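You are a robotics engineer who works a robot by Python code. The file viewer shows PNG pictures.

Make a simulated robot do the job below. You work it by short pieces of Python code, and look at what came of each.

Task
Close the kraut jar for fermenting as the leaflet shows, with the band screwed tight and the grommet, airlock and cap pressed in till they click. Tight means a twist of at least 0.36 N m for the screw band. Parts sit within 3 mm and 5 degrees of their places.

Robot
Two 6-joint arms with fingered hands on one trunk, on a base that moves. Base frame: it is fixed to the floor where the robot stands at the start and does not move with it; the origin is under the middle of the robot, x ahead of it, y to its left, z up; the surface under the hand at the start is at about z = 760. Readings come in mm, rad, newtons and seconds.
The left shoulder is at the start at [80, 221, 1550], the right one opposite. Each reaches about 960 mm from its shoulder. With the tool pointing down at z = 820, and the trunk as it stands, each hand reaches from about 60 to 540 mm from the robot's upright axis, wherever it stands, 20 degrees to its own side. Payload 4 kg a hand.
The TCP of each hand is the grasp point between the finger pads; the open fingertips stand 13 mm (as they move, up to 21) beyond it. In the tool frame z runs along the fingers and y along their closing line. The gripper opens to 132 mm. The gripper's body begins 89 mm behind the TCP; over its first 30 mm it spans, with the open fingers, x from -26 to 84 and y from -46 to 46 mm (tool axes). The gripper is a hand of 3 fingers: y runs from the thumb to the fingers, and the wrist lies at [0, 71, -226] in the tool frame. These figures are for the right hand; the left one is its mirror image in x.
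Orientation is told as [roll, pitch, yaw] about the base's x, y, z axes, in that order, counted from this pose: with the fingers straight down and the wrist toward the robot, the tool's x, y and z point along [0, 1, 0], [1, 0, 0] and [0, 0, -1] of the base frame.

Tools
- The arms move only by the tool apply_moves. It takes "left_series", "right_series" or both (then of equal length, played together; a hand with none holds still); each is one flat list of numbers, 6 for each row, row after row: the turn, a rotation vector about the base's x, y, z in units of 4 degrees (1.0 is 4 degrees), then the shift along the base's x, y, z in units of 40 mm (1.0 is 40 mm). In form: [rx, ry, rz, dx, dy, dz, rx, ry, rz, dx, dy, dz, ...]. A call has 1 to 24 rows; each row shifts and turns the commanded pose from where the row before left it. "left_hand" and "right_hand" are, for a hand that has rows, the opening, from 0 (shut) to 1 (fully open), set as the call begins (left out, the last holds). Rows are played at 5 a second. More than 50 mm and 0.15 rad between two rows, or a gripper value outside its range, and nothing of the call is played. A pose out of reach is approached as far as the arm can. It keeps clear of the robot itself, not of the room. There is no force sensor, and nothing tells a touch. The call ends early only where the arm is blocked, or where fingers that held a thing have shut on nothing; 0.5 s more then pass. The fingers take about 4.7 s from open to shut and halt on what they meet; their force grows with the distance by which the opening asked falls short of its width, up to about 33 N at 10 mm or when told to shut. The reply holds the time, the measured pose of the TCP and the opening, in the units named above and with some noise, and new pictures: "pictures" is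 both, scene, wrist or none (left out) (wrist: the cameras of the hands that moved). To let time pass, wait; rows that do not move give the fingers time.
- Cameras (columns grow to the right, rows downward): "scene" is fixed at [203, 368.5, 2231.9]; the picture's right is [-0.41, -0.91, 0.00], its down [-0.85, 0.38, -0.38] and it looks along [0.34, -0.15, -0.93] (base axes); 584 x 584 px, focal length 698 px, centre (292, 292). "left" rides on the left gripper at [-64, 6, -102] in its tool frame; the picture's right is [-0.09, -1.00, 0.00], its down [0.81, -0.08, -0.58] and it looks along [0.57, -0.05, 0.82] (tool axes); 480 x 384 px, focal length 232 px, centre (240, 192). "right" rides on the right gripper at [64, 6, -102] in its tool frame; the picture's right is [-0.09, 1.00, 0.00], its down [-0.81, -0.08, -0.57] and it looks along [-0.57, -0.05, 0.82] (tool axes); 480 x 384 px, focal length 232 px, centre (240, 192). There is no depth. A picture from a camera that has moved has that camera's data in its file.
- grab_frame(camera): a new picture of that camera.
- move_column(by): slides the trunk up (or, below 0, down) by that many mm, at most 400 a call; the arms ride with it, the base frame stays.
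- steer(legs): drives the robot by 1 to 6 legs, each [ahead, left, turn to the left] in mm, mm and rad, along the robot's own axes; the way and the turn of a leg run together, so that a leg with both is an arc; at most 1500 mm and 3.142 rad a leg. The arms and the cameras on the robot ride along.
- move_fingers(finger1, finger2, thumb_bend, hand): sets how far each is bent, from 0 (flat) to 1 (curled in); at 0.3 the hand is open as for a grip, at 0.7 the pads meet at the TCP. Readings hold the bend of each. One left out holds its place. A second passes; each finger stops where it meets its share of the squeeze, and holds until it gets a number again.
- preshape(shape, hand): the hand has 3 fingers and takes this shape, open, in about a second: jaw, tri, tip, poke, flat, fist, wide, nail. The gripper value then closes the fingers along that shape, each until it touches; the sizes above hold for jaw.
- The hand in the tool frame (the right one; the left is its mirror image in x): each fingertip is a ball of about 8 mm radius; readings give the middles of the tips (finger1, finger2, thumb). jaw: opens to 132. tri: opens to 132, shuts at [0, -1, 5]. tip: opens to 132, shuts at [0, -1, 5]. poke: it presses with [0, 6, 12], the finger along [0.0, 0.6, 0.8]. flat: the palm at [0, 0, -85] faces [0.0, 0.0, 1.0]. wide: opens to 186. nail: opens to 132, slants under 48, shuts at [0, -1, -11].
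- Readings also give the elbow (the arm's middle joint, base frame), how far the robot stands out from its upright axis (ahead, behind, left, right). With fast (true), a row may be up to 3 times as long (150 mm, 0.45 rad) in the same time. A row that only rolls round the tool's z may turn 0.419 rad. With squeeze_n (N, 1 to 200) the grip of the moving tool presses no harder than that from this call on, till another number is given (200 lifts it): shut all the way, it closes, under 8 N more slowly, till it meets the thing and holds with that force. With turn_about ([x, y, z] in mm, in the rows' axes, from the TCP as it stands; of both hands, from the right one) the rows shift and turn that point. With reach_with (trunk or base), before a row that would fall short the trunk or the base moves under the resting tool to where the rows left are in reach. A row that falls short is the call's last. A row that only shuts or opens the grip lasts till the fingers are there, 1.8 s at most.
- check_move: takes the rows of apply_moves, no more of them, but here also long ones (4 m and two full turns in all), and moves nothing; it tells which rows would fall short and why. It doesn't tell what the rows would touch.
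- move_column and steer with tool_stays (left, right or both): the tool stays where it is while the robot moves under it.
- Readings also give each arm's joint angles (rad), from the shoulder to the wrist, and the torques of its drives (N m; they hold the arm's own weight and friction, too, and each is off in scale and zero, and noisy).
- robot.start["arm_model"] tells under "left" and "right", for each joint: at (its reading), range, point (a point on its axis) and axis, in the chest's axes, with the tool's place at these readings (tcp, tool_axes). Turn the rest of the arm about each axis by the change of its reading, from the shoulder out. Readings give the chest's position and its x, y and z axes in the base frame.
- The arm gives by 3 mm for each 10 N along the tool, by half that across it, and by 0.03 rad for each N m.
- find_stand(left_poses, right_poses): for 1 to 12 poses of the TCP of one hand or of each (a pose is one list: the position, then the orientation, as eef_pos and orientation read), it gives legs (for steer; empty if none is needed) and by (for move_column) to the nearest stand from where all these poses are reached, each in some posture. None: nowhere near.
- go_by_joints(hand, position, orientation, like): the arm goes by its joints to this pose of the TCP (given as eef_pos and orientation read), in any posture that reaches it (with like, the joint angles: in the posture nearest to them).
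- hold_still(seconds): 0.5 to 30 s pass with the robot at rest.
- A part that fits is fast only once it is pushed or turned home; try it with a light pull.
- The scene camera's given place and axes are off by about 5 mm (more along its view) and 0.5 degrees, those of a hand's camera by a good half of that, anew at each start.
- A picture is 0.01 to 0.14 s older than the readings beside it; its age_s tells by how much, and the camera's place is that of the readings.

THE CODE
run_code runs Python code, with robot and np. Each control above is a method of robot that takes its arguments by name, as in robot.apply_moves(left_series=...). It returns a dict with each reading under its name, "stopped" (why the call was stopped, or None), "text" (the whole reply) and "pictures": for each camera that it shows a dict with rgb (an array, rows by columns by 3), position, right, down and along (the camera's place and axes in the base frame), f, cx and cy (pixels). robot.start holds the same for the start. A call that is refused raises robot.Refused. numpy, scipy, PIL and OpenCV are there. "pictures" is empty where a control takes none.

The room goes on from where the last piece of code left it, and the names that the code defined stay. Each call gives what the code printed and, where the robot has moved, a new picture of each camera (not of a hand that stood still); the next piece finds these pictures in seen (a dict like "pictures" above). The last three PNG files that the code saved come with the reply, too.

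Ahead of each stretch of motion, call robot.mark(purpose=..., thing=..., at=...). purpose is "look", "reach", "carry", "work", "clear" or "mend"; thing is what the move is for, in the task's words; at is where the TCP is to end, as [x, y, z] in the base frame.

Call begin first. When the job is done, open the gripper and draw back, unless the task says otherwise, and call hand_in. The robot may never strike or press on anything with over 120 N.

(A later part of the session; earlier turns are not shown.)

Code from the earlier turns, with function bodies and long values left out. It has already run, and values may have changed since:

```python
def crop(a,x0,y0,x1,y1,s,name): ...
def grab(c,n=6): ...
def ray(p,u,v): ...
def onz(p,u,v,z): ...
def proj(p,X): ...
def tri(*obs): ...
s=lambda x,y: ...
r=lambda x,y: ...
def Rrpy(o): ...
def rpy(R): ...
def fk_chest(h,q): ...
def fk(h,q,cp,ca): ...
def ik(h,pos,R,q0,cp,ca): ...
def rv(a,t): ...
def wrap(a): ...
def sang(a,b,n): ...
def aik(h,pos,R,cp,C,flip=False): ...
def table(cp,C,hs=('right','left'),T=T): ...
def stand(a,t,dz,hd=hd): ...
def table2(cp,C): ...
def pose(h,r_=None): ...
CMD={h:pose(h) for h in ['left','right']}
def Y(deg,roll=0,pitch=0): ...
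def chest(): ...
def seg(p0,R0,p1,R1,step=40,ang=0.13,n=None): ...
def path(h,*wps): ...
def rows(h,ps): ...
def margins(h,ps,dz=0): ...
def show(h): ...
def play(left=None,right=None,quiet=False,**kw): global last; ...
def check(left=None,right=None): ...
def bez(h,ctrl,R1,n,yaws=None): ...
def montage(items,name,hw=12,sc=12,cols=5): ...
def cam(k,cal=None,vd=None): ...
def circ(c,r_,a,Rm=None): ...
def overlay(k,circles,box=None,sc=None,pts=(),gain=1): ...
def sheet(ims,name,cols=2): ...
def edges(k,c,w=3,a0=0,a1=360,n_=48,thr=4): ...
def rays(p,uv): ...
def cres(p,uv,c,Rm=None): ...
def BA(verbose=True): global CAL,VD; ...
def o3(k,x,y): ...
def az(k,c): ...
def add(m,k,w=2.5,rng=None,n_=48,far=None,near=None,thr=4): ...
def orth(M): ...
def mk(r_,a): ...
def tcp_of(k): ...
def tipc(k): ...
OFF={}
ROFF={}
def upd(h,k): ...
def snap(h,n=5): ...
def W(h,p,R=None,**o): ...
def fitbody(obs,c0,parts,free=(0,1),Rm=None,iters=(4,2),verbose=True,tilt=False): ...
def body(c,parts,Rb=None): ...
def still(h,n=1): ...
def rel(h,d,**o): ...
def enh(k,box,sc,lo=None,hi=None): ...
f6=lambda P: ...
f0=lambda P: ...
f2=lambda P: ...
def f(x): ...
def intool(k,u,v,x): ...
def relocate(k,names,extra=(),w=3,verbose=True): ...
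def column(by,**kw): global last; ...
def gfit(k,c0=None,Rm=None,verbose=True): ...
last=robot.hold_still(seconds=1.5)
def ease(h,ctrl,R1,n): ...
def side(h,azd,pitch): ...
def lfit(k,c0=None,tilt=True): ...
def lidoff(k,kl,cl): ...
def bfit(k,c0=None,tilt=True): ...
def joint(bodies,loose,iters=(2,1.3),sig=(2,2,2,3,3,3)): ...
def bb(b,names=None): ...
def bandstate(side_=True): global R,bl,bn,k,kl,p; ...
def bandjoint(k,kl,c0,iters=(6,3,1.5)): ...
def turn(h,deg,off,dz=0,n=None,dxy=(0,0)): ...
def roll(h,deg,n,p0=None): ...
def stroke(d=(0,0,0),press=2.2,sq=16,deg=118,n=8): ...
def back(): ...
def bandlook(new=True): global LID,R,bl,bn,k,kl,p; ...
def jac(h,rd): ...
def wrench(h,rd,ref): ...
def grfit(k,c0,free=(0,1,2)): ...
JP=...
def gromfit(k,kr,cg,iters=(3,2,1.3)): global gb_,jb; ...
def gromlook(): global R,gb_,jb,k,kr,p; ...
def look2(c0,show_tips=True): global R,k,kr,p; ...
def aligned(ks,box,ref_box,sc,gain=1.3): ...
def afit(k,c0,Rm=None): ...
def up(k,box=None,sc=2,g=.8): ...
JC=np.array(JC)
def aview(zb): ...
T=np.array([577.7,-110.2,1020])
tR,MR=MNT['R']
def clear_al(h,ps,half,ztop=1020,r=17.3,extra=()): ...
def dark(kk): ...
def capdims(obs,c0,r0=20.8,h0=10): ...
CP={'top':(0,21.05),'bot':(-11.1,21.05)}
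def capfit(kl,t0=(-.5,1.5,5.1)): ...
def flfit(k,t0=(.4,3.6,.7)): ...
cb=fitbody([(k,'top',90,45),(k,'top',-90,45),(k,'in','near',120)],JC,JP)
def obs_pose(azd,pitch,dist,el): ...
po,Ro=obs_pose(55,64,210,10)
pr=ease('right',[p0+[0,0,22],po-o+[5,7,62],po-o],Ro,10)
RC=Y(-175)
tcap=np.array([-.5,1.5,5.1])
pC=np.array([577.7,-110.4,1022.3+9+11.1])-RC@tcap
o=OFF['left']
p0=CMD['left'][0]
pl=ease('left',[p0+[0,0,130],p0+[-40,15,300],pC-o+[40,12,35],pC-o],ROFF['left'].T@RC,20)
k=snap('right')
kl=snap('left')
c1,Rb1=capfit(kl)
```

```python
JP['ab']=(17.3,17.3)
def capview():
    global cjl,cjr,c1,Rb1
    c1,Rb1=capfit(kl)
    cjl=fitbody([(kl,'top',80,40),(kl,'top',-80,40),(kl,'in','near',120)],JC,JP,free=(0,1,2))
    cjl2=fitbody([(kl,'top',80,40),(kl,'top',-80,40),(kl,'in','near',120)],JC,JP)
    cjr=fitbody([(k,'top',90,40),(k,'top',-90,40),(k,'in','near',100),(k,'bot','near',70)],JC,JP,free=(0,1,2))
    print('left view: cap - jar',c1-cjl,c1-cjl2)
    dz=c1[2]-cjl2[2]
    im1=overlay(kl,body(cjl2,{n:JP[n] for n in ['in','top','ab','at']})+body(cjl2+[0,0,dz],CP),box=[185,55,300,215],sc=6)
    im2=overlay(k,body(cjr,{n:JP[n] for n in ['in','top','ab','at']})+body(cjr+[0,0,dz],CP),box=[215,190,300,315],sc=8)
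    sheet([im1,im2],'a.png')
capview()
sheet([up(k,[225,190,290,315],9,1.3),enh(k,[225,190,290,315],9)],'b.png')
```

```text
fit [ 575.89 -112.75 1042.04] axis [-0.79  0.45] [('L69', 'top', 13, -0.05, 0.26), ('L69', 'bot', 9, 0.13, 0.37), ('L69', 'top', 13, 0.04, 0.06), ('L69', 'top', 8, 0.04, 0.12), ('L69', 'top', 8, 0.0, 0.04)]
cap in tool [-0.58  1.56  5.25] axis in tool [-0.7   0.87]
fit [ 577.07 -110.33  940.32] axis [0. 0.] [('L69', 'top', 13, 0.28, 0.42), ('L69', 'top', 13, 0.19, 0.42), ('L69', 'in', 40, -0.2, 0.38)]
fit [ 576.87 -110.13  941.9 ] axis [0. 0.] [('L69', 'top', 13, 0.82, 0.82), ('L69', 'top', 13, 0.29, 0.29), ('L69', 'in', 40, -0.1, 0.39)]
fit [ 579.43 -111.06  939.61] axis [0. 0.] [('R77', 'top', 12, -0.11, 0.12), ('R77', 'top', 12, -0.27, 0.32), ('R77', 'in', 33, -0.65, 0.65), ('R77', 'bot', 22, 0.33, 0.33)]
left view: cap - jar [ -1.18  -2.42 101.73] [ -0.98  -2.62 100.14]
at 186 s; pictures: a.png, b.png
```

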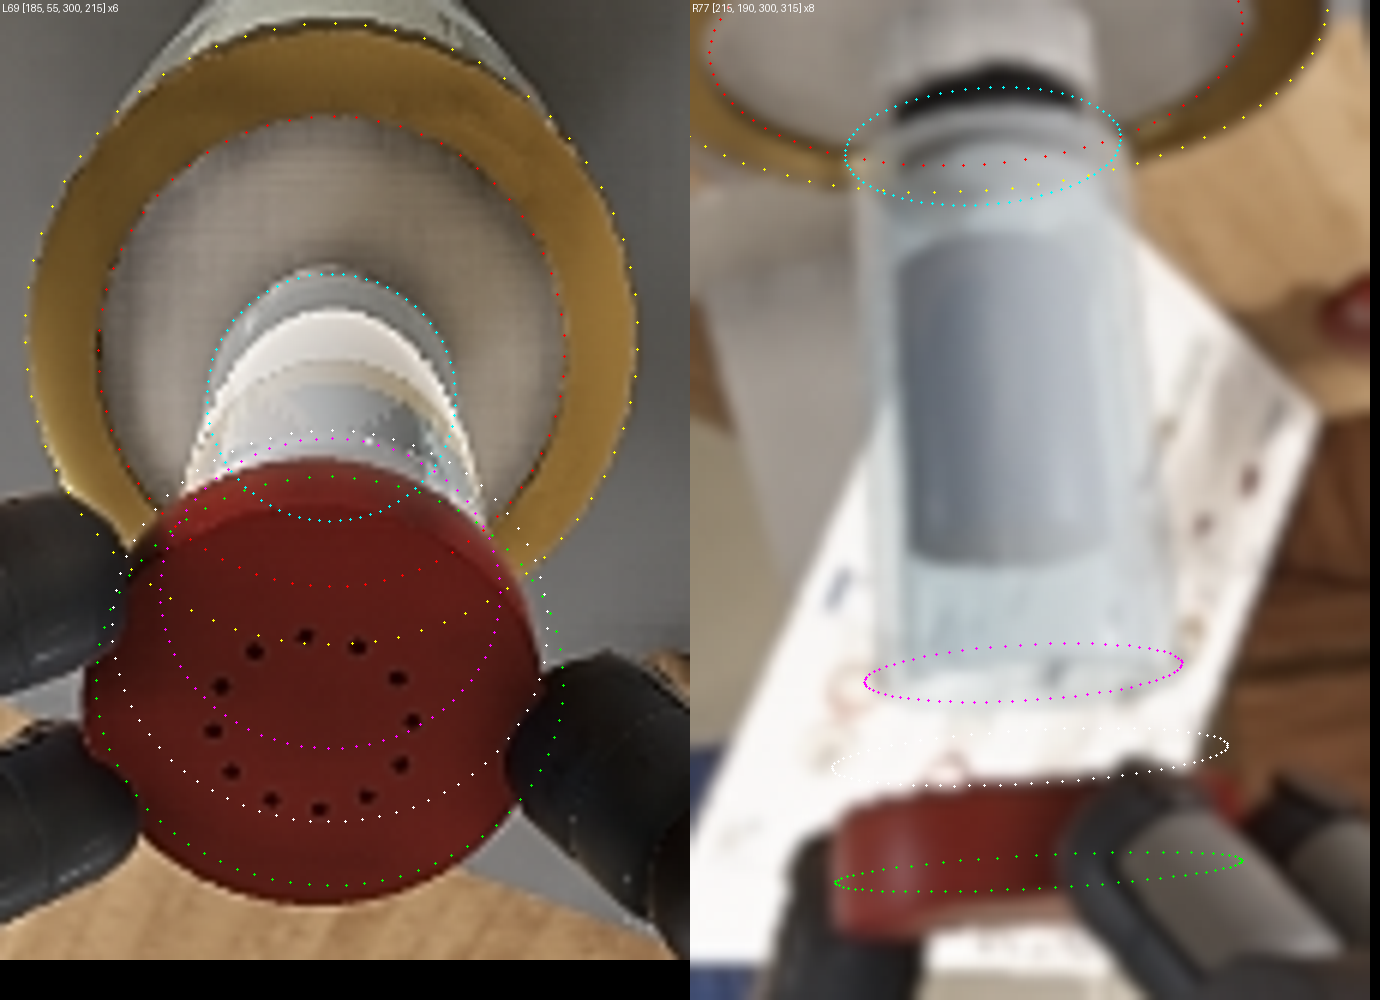

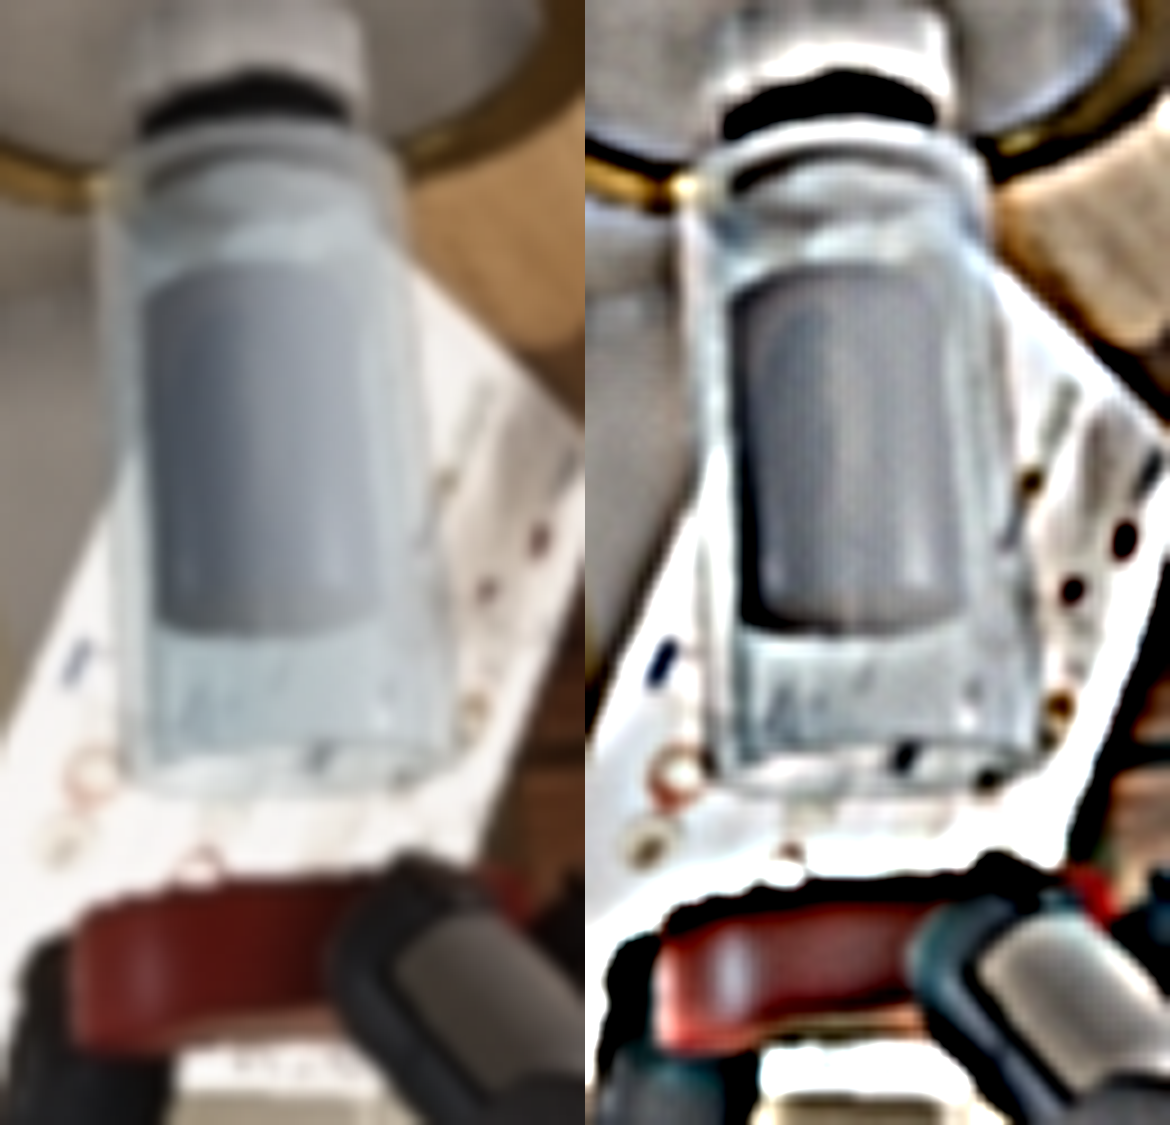

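```python
play(left=rel('left',[1.2,2.0,-11],n=3))
k=snap('right');kl=snap('left');capview()
sheet([up(k,[220,240,295,310],10,1.3),enh(k,[220,240,295,310],10)],'b.png')
```

```text
left t 186.5 pos [ 580.2 -109.8 1039.2] err [-6.04 -1.03  3.7 ] rot err deg [-0.3  -0.01 -0.04] yaw -174.9 w 34.9 stopped None chest z 1415.0
   tips [[-12.3, 26.3, 4.8], [12.2, 24.0, 5.3], [-0.3, -25.9, 3.9]] bend [0.59, 0.6, 0.59] q [-0.745, 0.291, 0.0, 1.998, -0.635, -1.847, -2.381] tau [2.09, 14.34, 0.56, 5.45, -0.14, 0.74, -0.14]
R78 est [ 521.54 -200.98  993.48] rpy [-26.04  -0.02 145.13] off [-5.26  3.86  1.92] cam-tcp [ 0.49 -1.16  0.56]
L70 est [ 579.76 -109.93 1038.71] rpy [   0.03    0.3  -174.91] off [-6.48 -1.16  3.21] cam-tcp [-0.89 -0.26 -0.98]
fit [ 577.67 -109.67 1032.88] axis [-1.24  0.8 ] [('L70', 'top', 11, -0.08, 0.17), ('L70', 'bot', 9, 0.2, 0.63), ('L70', 'top', 12, -0.01, 0.06), ('L70', 'top', 8, 0.03, 0.14), ('L70', 'top', 8, 0.01, 0.09)]
cap in tool [-0.53  1.62  5.33] axis in tool [-0.91  0.92]
fit [ 577.39 -109.88  940.69] axis [0. 0.] [('L70', 'top', 12, 0.08, 0.41), ('L70', 'top', 13, 0.21, 0.5), ('L70', 'in', 40, -0.11, 0.37)]
fit [ 577.33 -109.68  941.9 ] axis [0. 0.] [('L70', 'top', 13, 0.37, 0.39), ('L70', 'top', 13, 0.34, 0.49), ('L70', 'in', 40, 0.04, 0.35)]
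fit [ 579.33 -111.05  939.59] axis [0. 0.] [('R78', 'top', 13, -0.11, 0.13), ('R78', 'top', 13, -0.24, 0.31), ('R78', 'in', 33, -0.65, 0.65), ('R78', 'bot', 22, 0.38, 0.38)]
left view: cap - jar [ 0.29  0.2  92.19] [ 0.35  0.01 90.98]
at 186 s; pictures: scene, left, a.png, b.png
```

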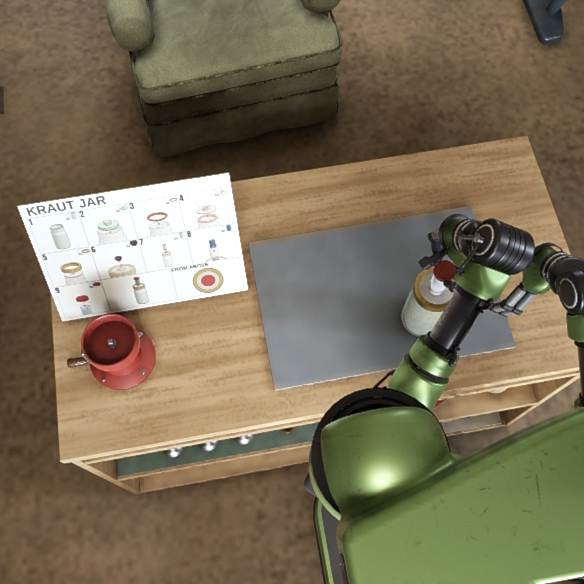

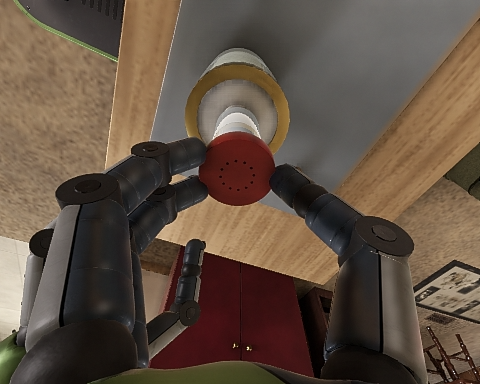

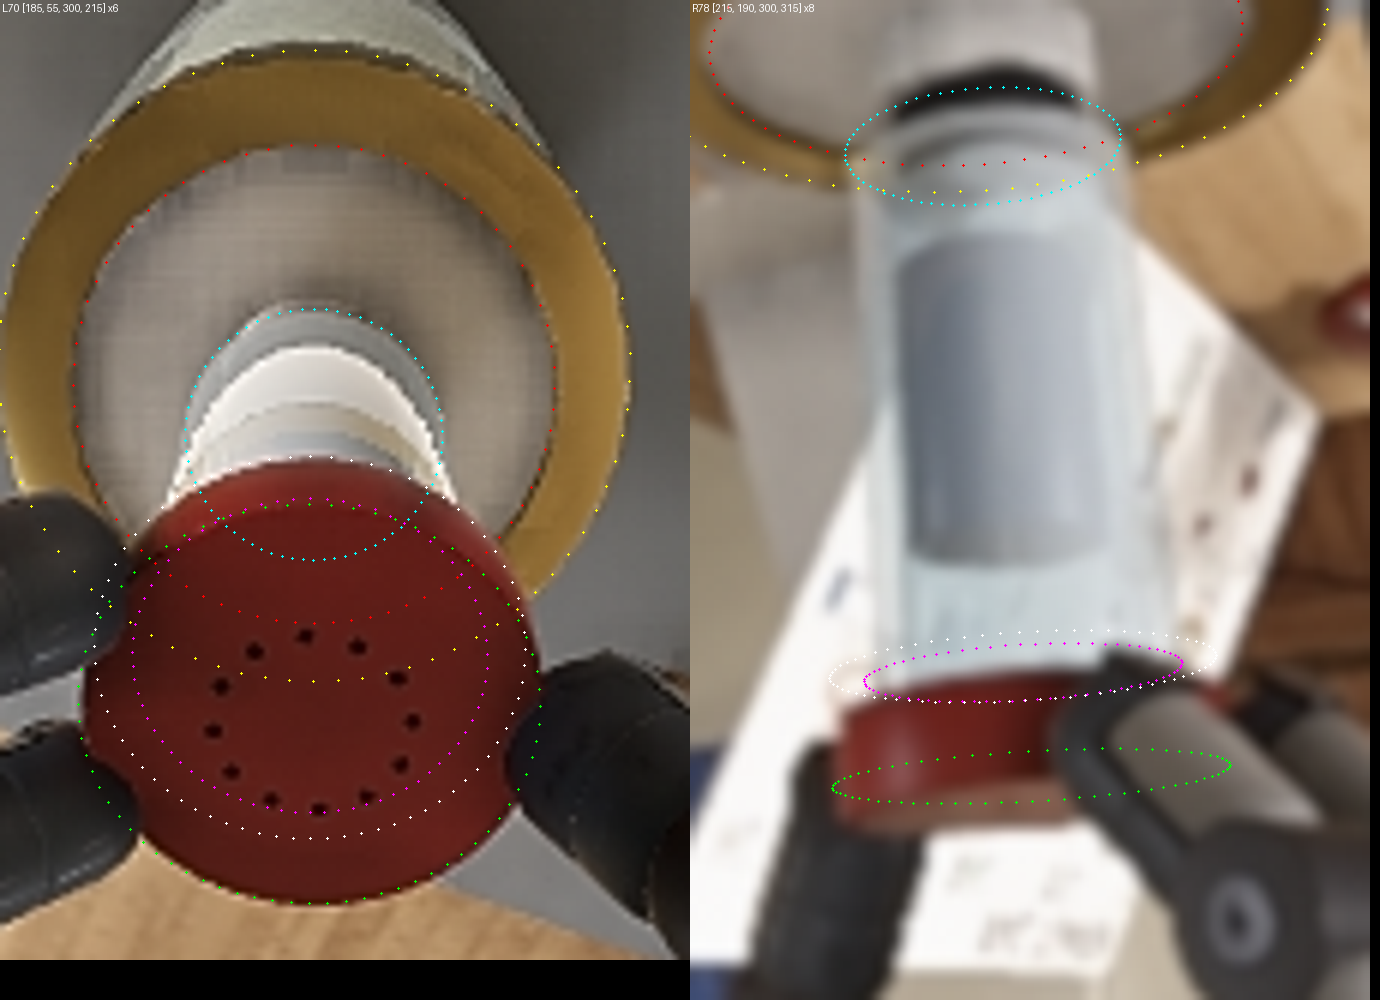

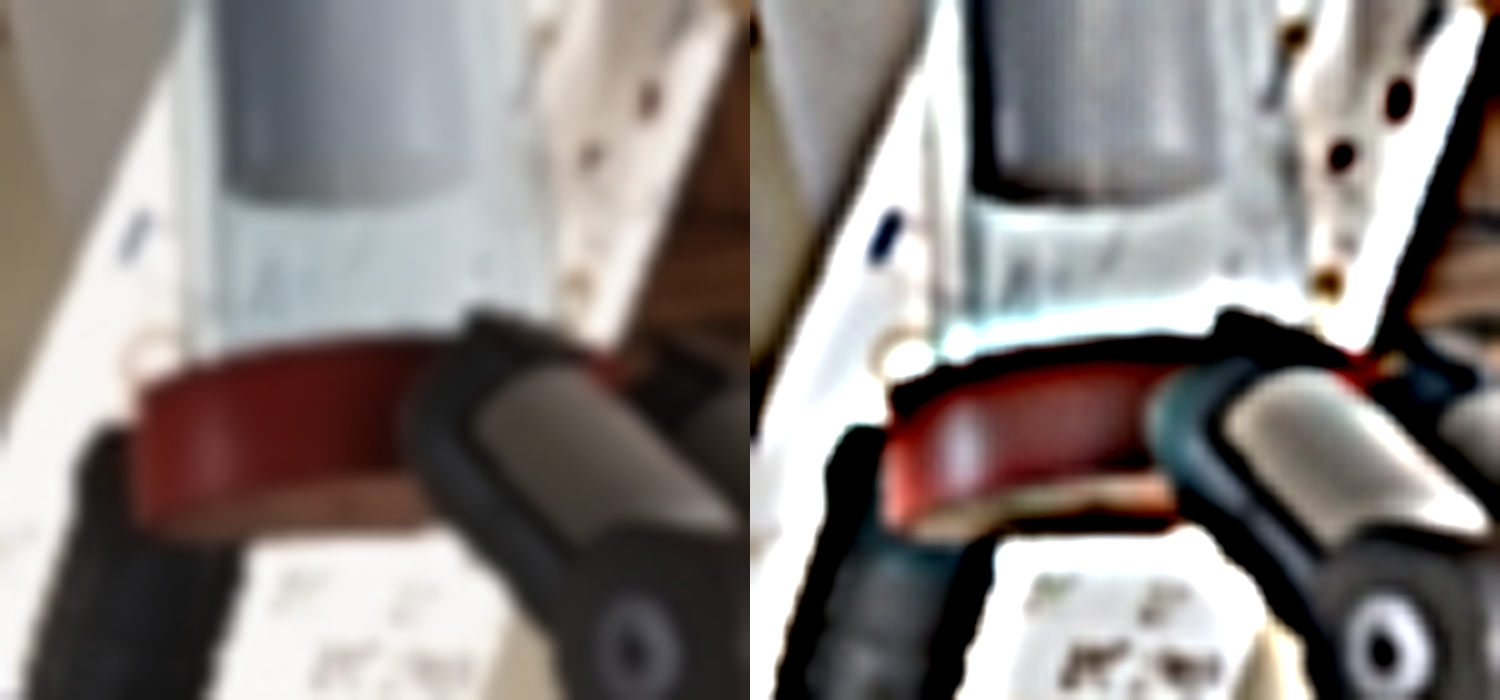

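```python
REF=last;kl_c0=kl;k_c0=k
play(left=rel('left',[-.2,-.2,-9.5],n=4))
print('wrench',wrench('left',last,REF))
k=snap('right');kl=snap('left');capview()
```

```text
left t 187.6 pos [ 578.8 -110.5 1028.4] err [-7.24 -1.53  2.4 ] rot err deg [-0.3  -0.01 -0.04] yaw -174.9 w 35.2 stopped None chest z 1415.1
   tips [[-12.3, 26.3, 4.8], [12.2, 24.0, 5.3], [-0.3, -25.9, 3.9]] bend [0.6, 0.6, 0.59] q [-0.745, 0.279, 0.0, 1.986, -0.63, -1.827, -2.365] tau [2.37, 12.41, 0.42, 4.46, -0.09, 0.61, -0.18]
wrench [-0.1   1.32 -3.8  -0.21 -0.17 -0.09]
R79 est [ 521.3  -200.98  993.59] rpy [-26.04  -0.02 145.13] off [-5.5   3.86  2.03] cam-tcp [ 0.6  -1.16  0.57]
L71 est [ 578.6  -109.56 1029.02] rpy [   0.03    0.26 -174.94] off [-7.44 -0.59  3.02] cam-tcp [-0.4   1.88  1.23]
fit [ 576.85 -108.16 1025.18] axis [0.03 0.45] [('L71', 'top', 12, -0.06, 0.2), ('L71', 'bot', 8, 0.05, 0.52), ('L71', 'top', 11, -0.05, 0.14), ('L71', 'top', 8, -0.12, 0.19), ('L71', 'top', 8, 0.01, 0.04)]
cap in tool [-0.59  1.52  4.45] axis in tool [-0.43 -0.24]
fit [ 577.07 -107.97  940.89] axis [0. 0.] [('L71', 'top', 12, 0.08, 0.44), ('L71', 'top', 13, 0.22, 0.35), ('L71', 'in', 40, -0.26, 0.37)]
fit [ 577.01 -107.81  941.9 ] axis [0. 0.] [('L71', 'top', 12, 0.4, 0.42), ('L71', 'top', 13, 0.43, 0.43), ('L71', 'in', 40, 0.0, 0.38)]
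fit [ 579.41 -111.04  939.73] axis [0. 0.] [('R79', 'top', 13, -0.16, 0.16), ('R79', 'top', 13, -0.16, 0.23), ('R79', 'in', 33, -0.62, 0.62), ('R79', 'bot', 23, 0.34, 0.34)]
left view: cap - jar [-0.21 -0.19 84.29] [-0.15 -0.35 83.28]
at 188 s; pictures: scene, left, a.png
```

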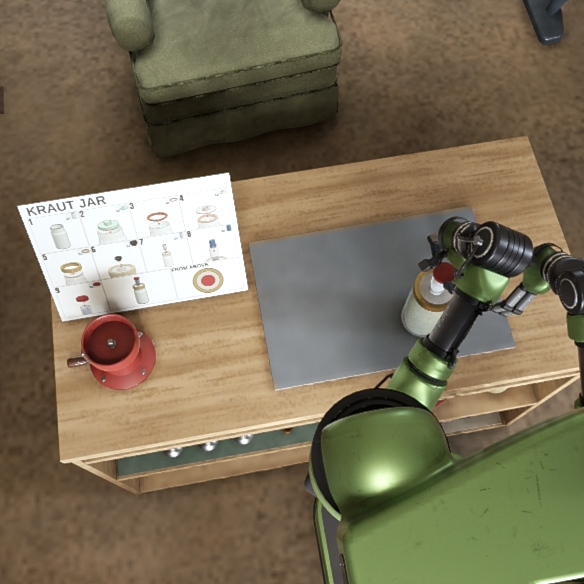

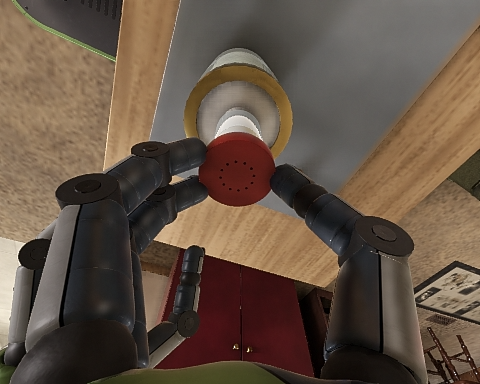

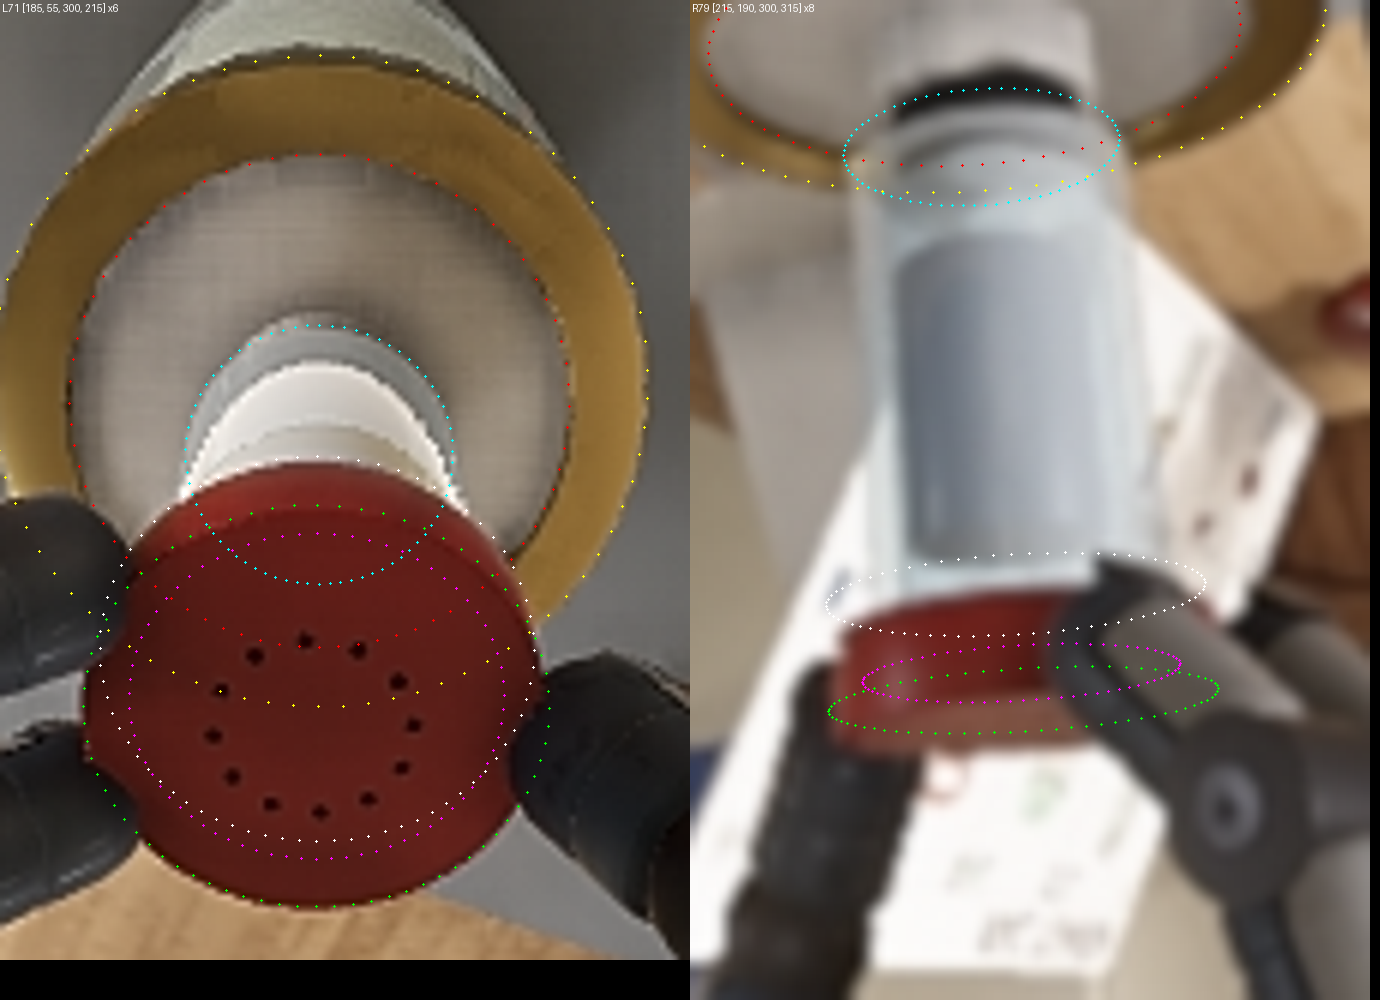

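```python
robot.mark(purpose='work',thing='cap',at=[579,-110.4,1025])
k_1=k;kl_1=kl
play(left=rel('left',[-.6,0,-11],n=6),left_hand=0,squeeze_n=30)
print('wrench',wrench('left',last,REF))
k=snap('right');kl=snap('left');k_2=k;kl_2=kl;capview()
sheet(aligned([k_1,k_2],[220,190,290,300],[205,152,297,200],9),'b.png')
```

```text
left t 189.2 pos [ 580.9 -109.7 1024.8] err [-4.54 -0.73  9.8 ] rot err deg [-0.48  0.04  0.02] yaw -174.9 w 35.3 stopped None chest z 1415.7
   tips [[-12.4, 23.9, 4.2], [12.1, 24.5, 4.0], [-0.1, -24.6, 3.1]] bend [0.6, 0.61, 0.59] q [-0.744, 0.272, 0.0, 1.983, -0.625, -1.815, -2.356] tau [1.4, 4.69, 0.37, -0.39, 0.59, -0.49, -0.22]
wrench [ -3.44   1.71 -19.14  -0.09  -0.75   0.02]
R80 est [ 520.67 -199.8   994.38] rpy [-26.02  -0.07 145.11] off [-6.13  5.04  2.82] cam-tcp [-0.46 -2.8  -0.23]
L72 est [ 580.31 -109.6  1025.53] rpy [   0.26    0.27 -174.9 ] off [-5.13 -0.63 10.53] cam-tcp [-1.19  0.21  1.45]
fit [ 577.78 -108.96 1024.47] axis [ 0.09 -0.29] [('L72', 'top', 12, -0.0, 0.17), ('L72', 'bot', 7, 0.09, 0.4), ('L72', 'top', 15, 0.01, 0.14), ('L72', 'top', 7, -0.01, 0.05), ('L72', 'top', 8, -0.02, 0.05)]
cap in tool [-0.71  1.88  1.77] axis in tool [ 0.59 -0.31]
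fit [ 578.04 -108.91  940.92] axis [0. 0.] [('L72', 'top', 11, 0.32, 0.44), ('L72', 'top', 13, 0.14, 0.33), ('L72', 'in', 39, -0.09, 0.25)]
fit [ 577.96 -108.78  941.9 ] axis [0. 0.] [('L72', 'top', 11, 0.65, 0.65), ('L72', 'top', 13, 0.21, 0.22), ('L72', 'in', 39, -0.01, 0.29)]
fit [ 578.66 -110.78  939.67] axis [0. 0.] [('R80', 'top', 12, -0.14, 0.14), ('R80', 'top', 12, -0.2, 0.29), ('R80', 'in', 33, -0.62, 0.67), ('R80', 'bot', 22, 0.37, 0.37)]
left view: cap - jar [-0.26 -0.05 83.55] [-0.18 -0.18 82.57]
at 189 s; pictures: scene, left, a.png, b.png
```

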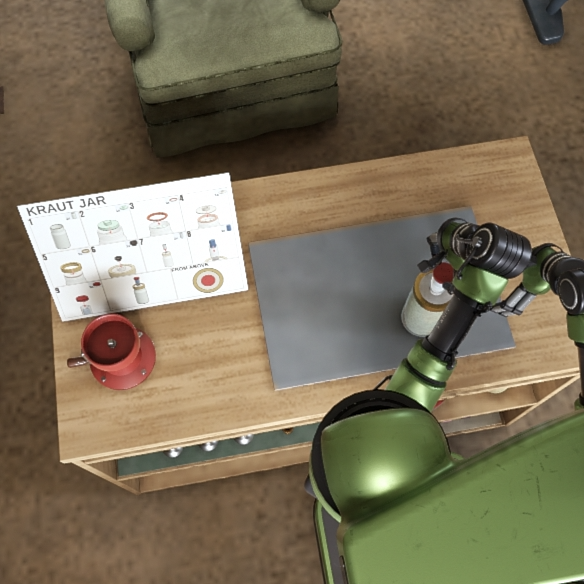

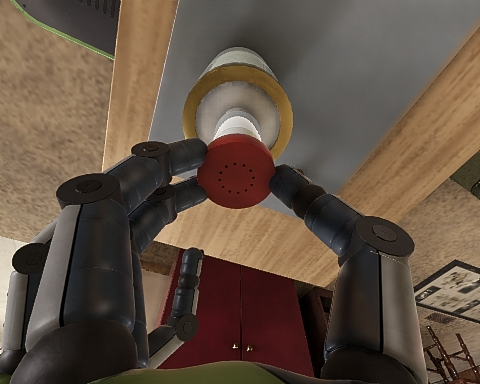

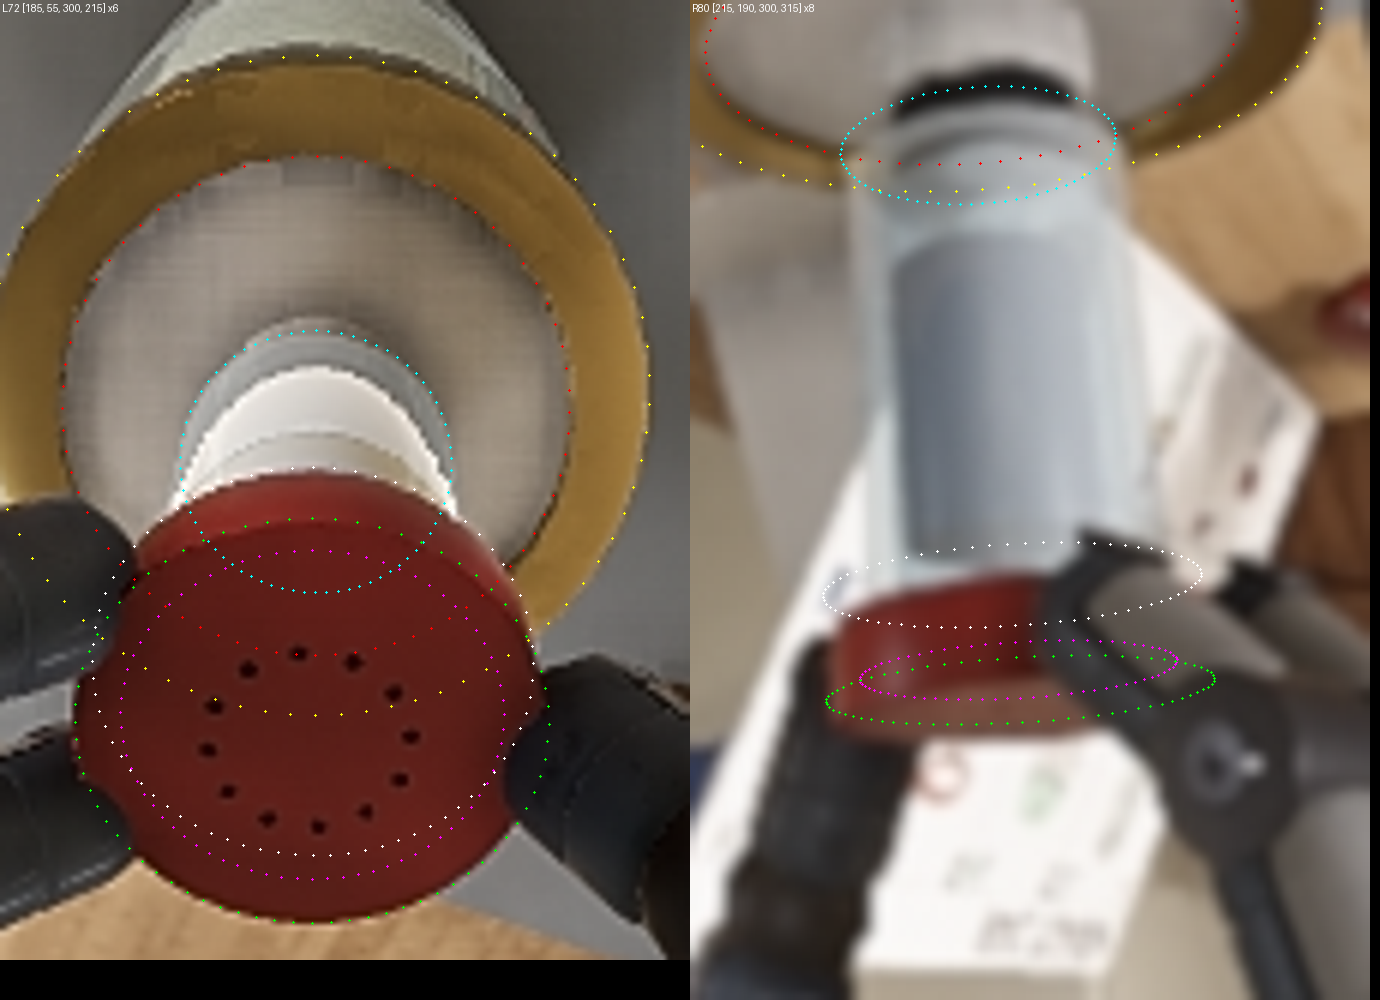

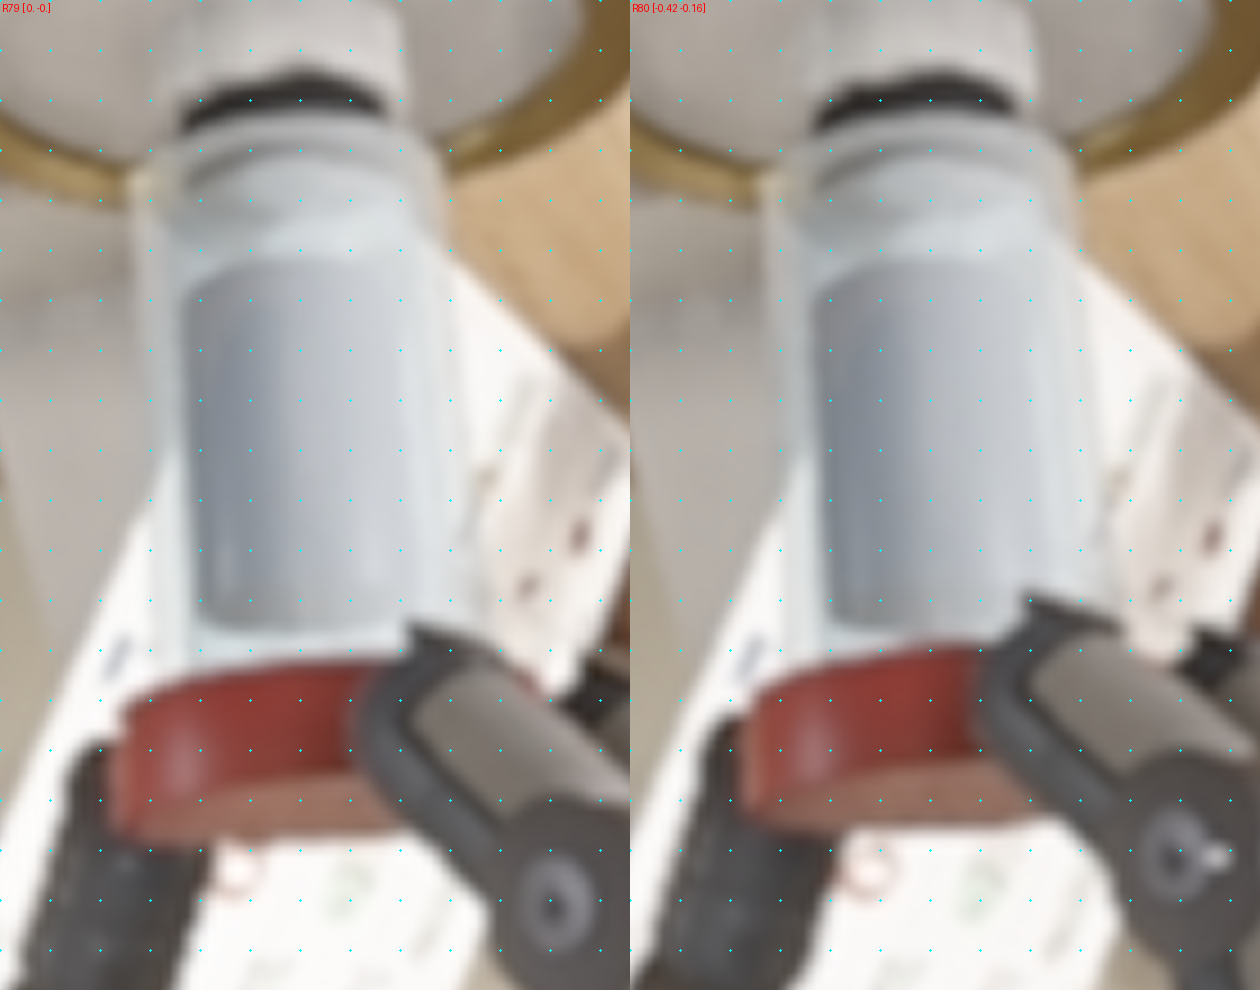

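```python
play(left=rel('left',[-.5,0,-4.5],n=2))
print('wrench',wrench('left',last,REF))
k_3=snap('right')
play(left=path('left',([586.0,-108.9,1024.8],None,dict(n=5))))
print('wrench',wrench('left',last,REF))
k=snap('right');kl=snap('left');k_4=k;c1,Rb1=capfit(kl)
sheet(aligned([k_2,k_3,k_4],[220,190,280,300],[205,152,297,200],9),'b.png',cols=3)
```

```text
left t 189.9 pos [ 580.1 -110.5 1024.9] err [-4.84 -1.53 14.4 ] rot err deg [-0.65 -0.04  0.01] yaw -174.9 w 35.6 stopped None chest z 1416.8
   tips [[-12.4, 23.9, 4.2], [12.1, 24.5, 4.0], [-0.1, -24.6, 3.1]] bend [0.6, 0.61, 0.59] q [-0.742, 0.272, 0.0, 1.977, -0.621, -1.808, -2.354] tau [1.97, 1.97, 0.36, -3.35, 1.04, -0.37, -0.02]
wrench [  0.2   -0.74 -27.63  -0.    -0.32   0.07]
R81 est [ 520.54 -199.86  994.59] rpy [-26.04   0.04 145.1 ] off [-6.26  4.98  3.02] cam-tcp [ 0.07 -2.12 -0.63]
left t 191.2 pos [ 578.8 -109.9 1027.1] err [-7.2 -1.   2.3] rot err deg [-0.25  0.06  0.02] yaw -174.9 w 35.2 stopped None chest z 1414.4
   tips [[-12.1, 24.9, 5.1], [11.7, 24.2, 4.7], [0.0, -22.8, 2.7]] bend [0.6, 0.6, 0.59] q [-0.747, 0.276, 0.0, 1.986, -0.63, -1.826, -2.363] tau [1.13, 14.76, 0.51, 5.33, -0.35, 0.56, -0.21]
wrench [-1.55 -2.34  1.08  0.79 -0.28  0.3 ]
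R82 est [ 522.05 -200.68  993.98] rpy [-26.04  -0.1  145.04] off [-4.75  4.17  2.42] cam-tcp [-1.5  -0.55 -0.04]
L73 est [ 578.59 -109.74 1027.53] rpy [  -0.03    0.26 -174.89] off [-7.41 -0.84  2.73] cam-tcp [-0.43  0.33  0.86]
fit [ 575.89 -109.17 1024.87] axis [-0.26  0.31] [('L73', 'top', 9, -0.12, 0.49), ('L73', 'bot', 11, 0.08, 0.64), ('L73', 'top', 12, -0.1, 0.12), ('L73', 'top', 7, 0.04, 0.26), ('L73', 'top', 8, 0.07, 0.12)]
cap in tool [-0.62  2.45  3.08] axis in tool [-0.4  -0.01]
at 191 s; pictures: scene, b.png
```

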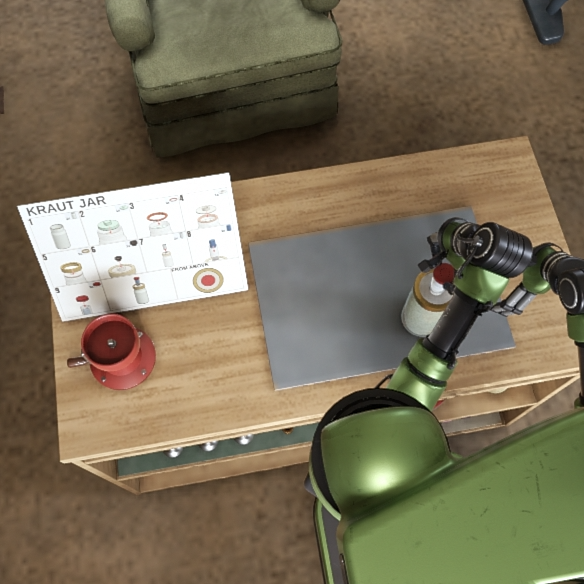

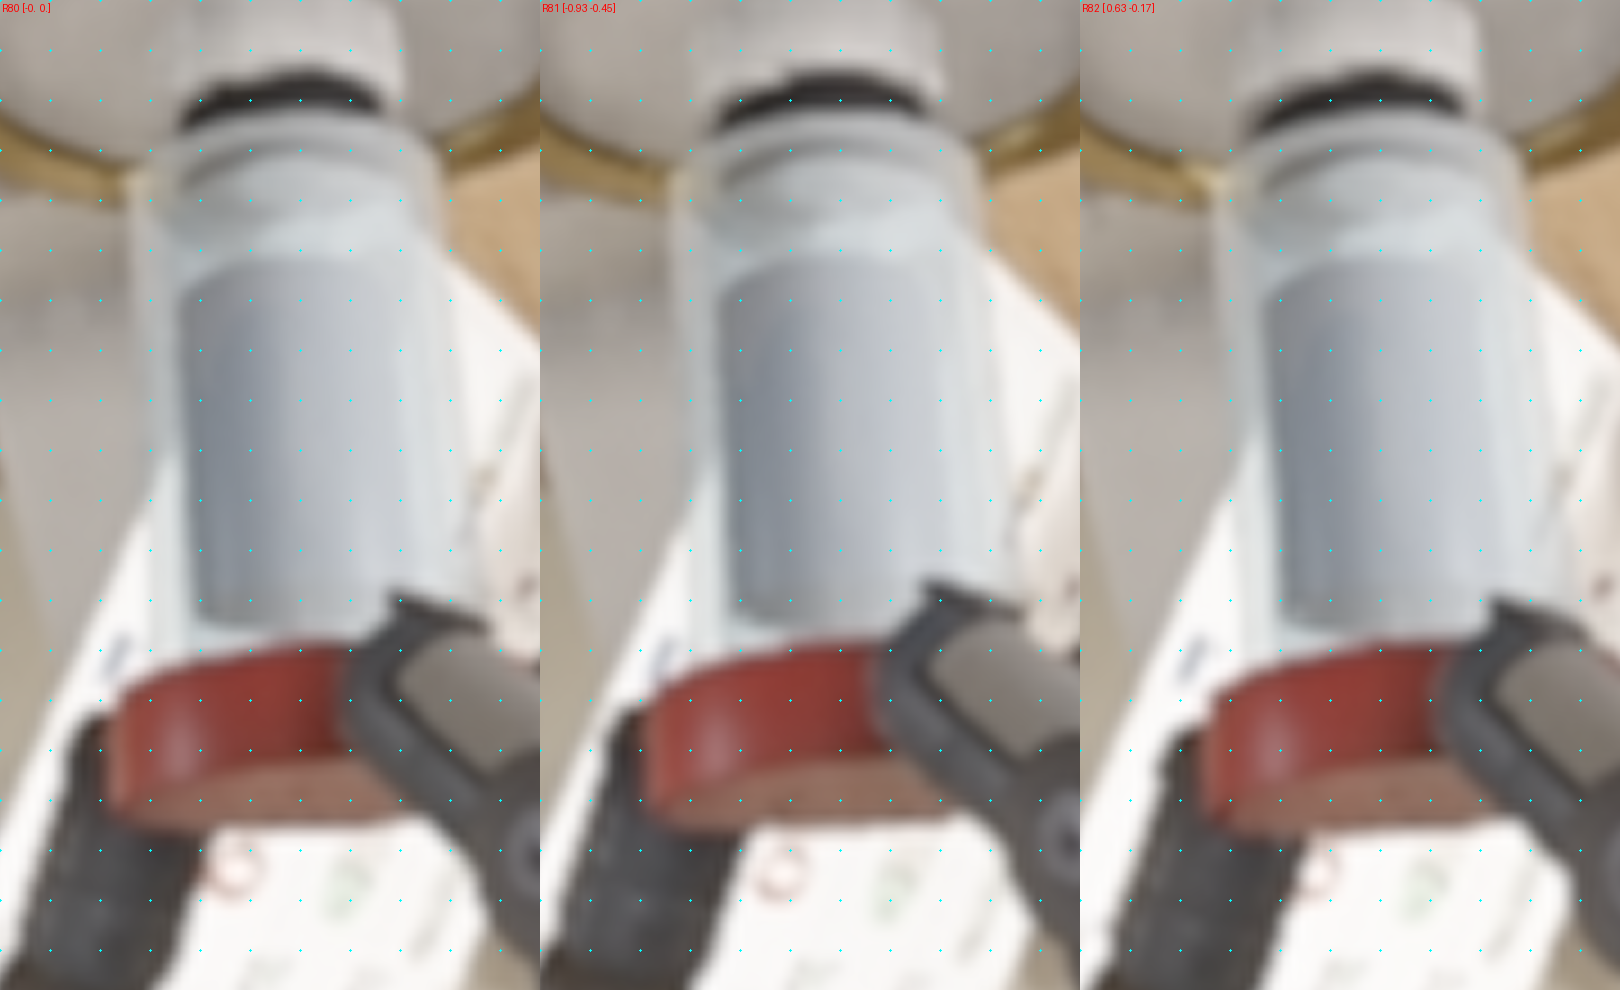

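```python
play(left=rel('left',[.9,0,1.8],n=1)*2)
print('wrench',wrench('left',last,REF))
k=snap('right');kl=snap('left');k_5=k;c1,Rb1=capfit(kl)
sheet(aligned([k_2,k_5,k_1],[220,190,280,300],[205,152,297,200],9),'b.png',cols=3)
```

```text
left t 191.7 pos [ 580.4 -109.8 1027.7] err [-6.5 -0.9  1.1] rot err deg [-0.25  0.06  0.02] yaw -174.9 w 35.2 stopped None chest z 1414.6
   tips [[-12.1, 24.9, 5.1], [11.7, 24.2, 4.7], [0.0, -22.8, 2.7]] bend [0.6, 0.6, 0.59] q [-0.745, 0.279, 0.0, 1.986, -0.628, -1.827, -2.365] tau [2.35, 15.59, 0.53, 5.74, -0.36, 0.77, -0.23]
wrench [ 1.41 -1.2   2.41  0.45  0.31  0.13]
R83 est [ 521.9  -201.11  993.69] rpy [-26.05  -0.1  145.05] off [-4.9   3.73  2.13] cam-tcp [-1.4  -0.63 -0.01]
L74 est [ 579.97 -110.62 1027.99] rpy [  -0.01    0.2  -174.89] off [-6.93 -1.72  1.39] cam-tcp [-0.85 -1.65  0.58]
fit [ 577.04 -111.12 1024.69] axis [-0.46  0.17] [('L74', 'top', 10, 0.04, 0.19), ('L74', 'bot', 10, 0.15, 0.66), ('L74', 'top', 12, -0.09, 0.11), ('L74', 'top', 8, 0.02, 0.19), ('L74', 'top', 8, 0.07, 0.11)]
cap in tool [-0.55  2.48  3.58] axis in tool [-0.24  0.33]
at 192 s; pictures: scene, b.png
```

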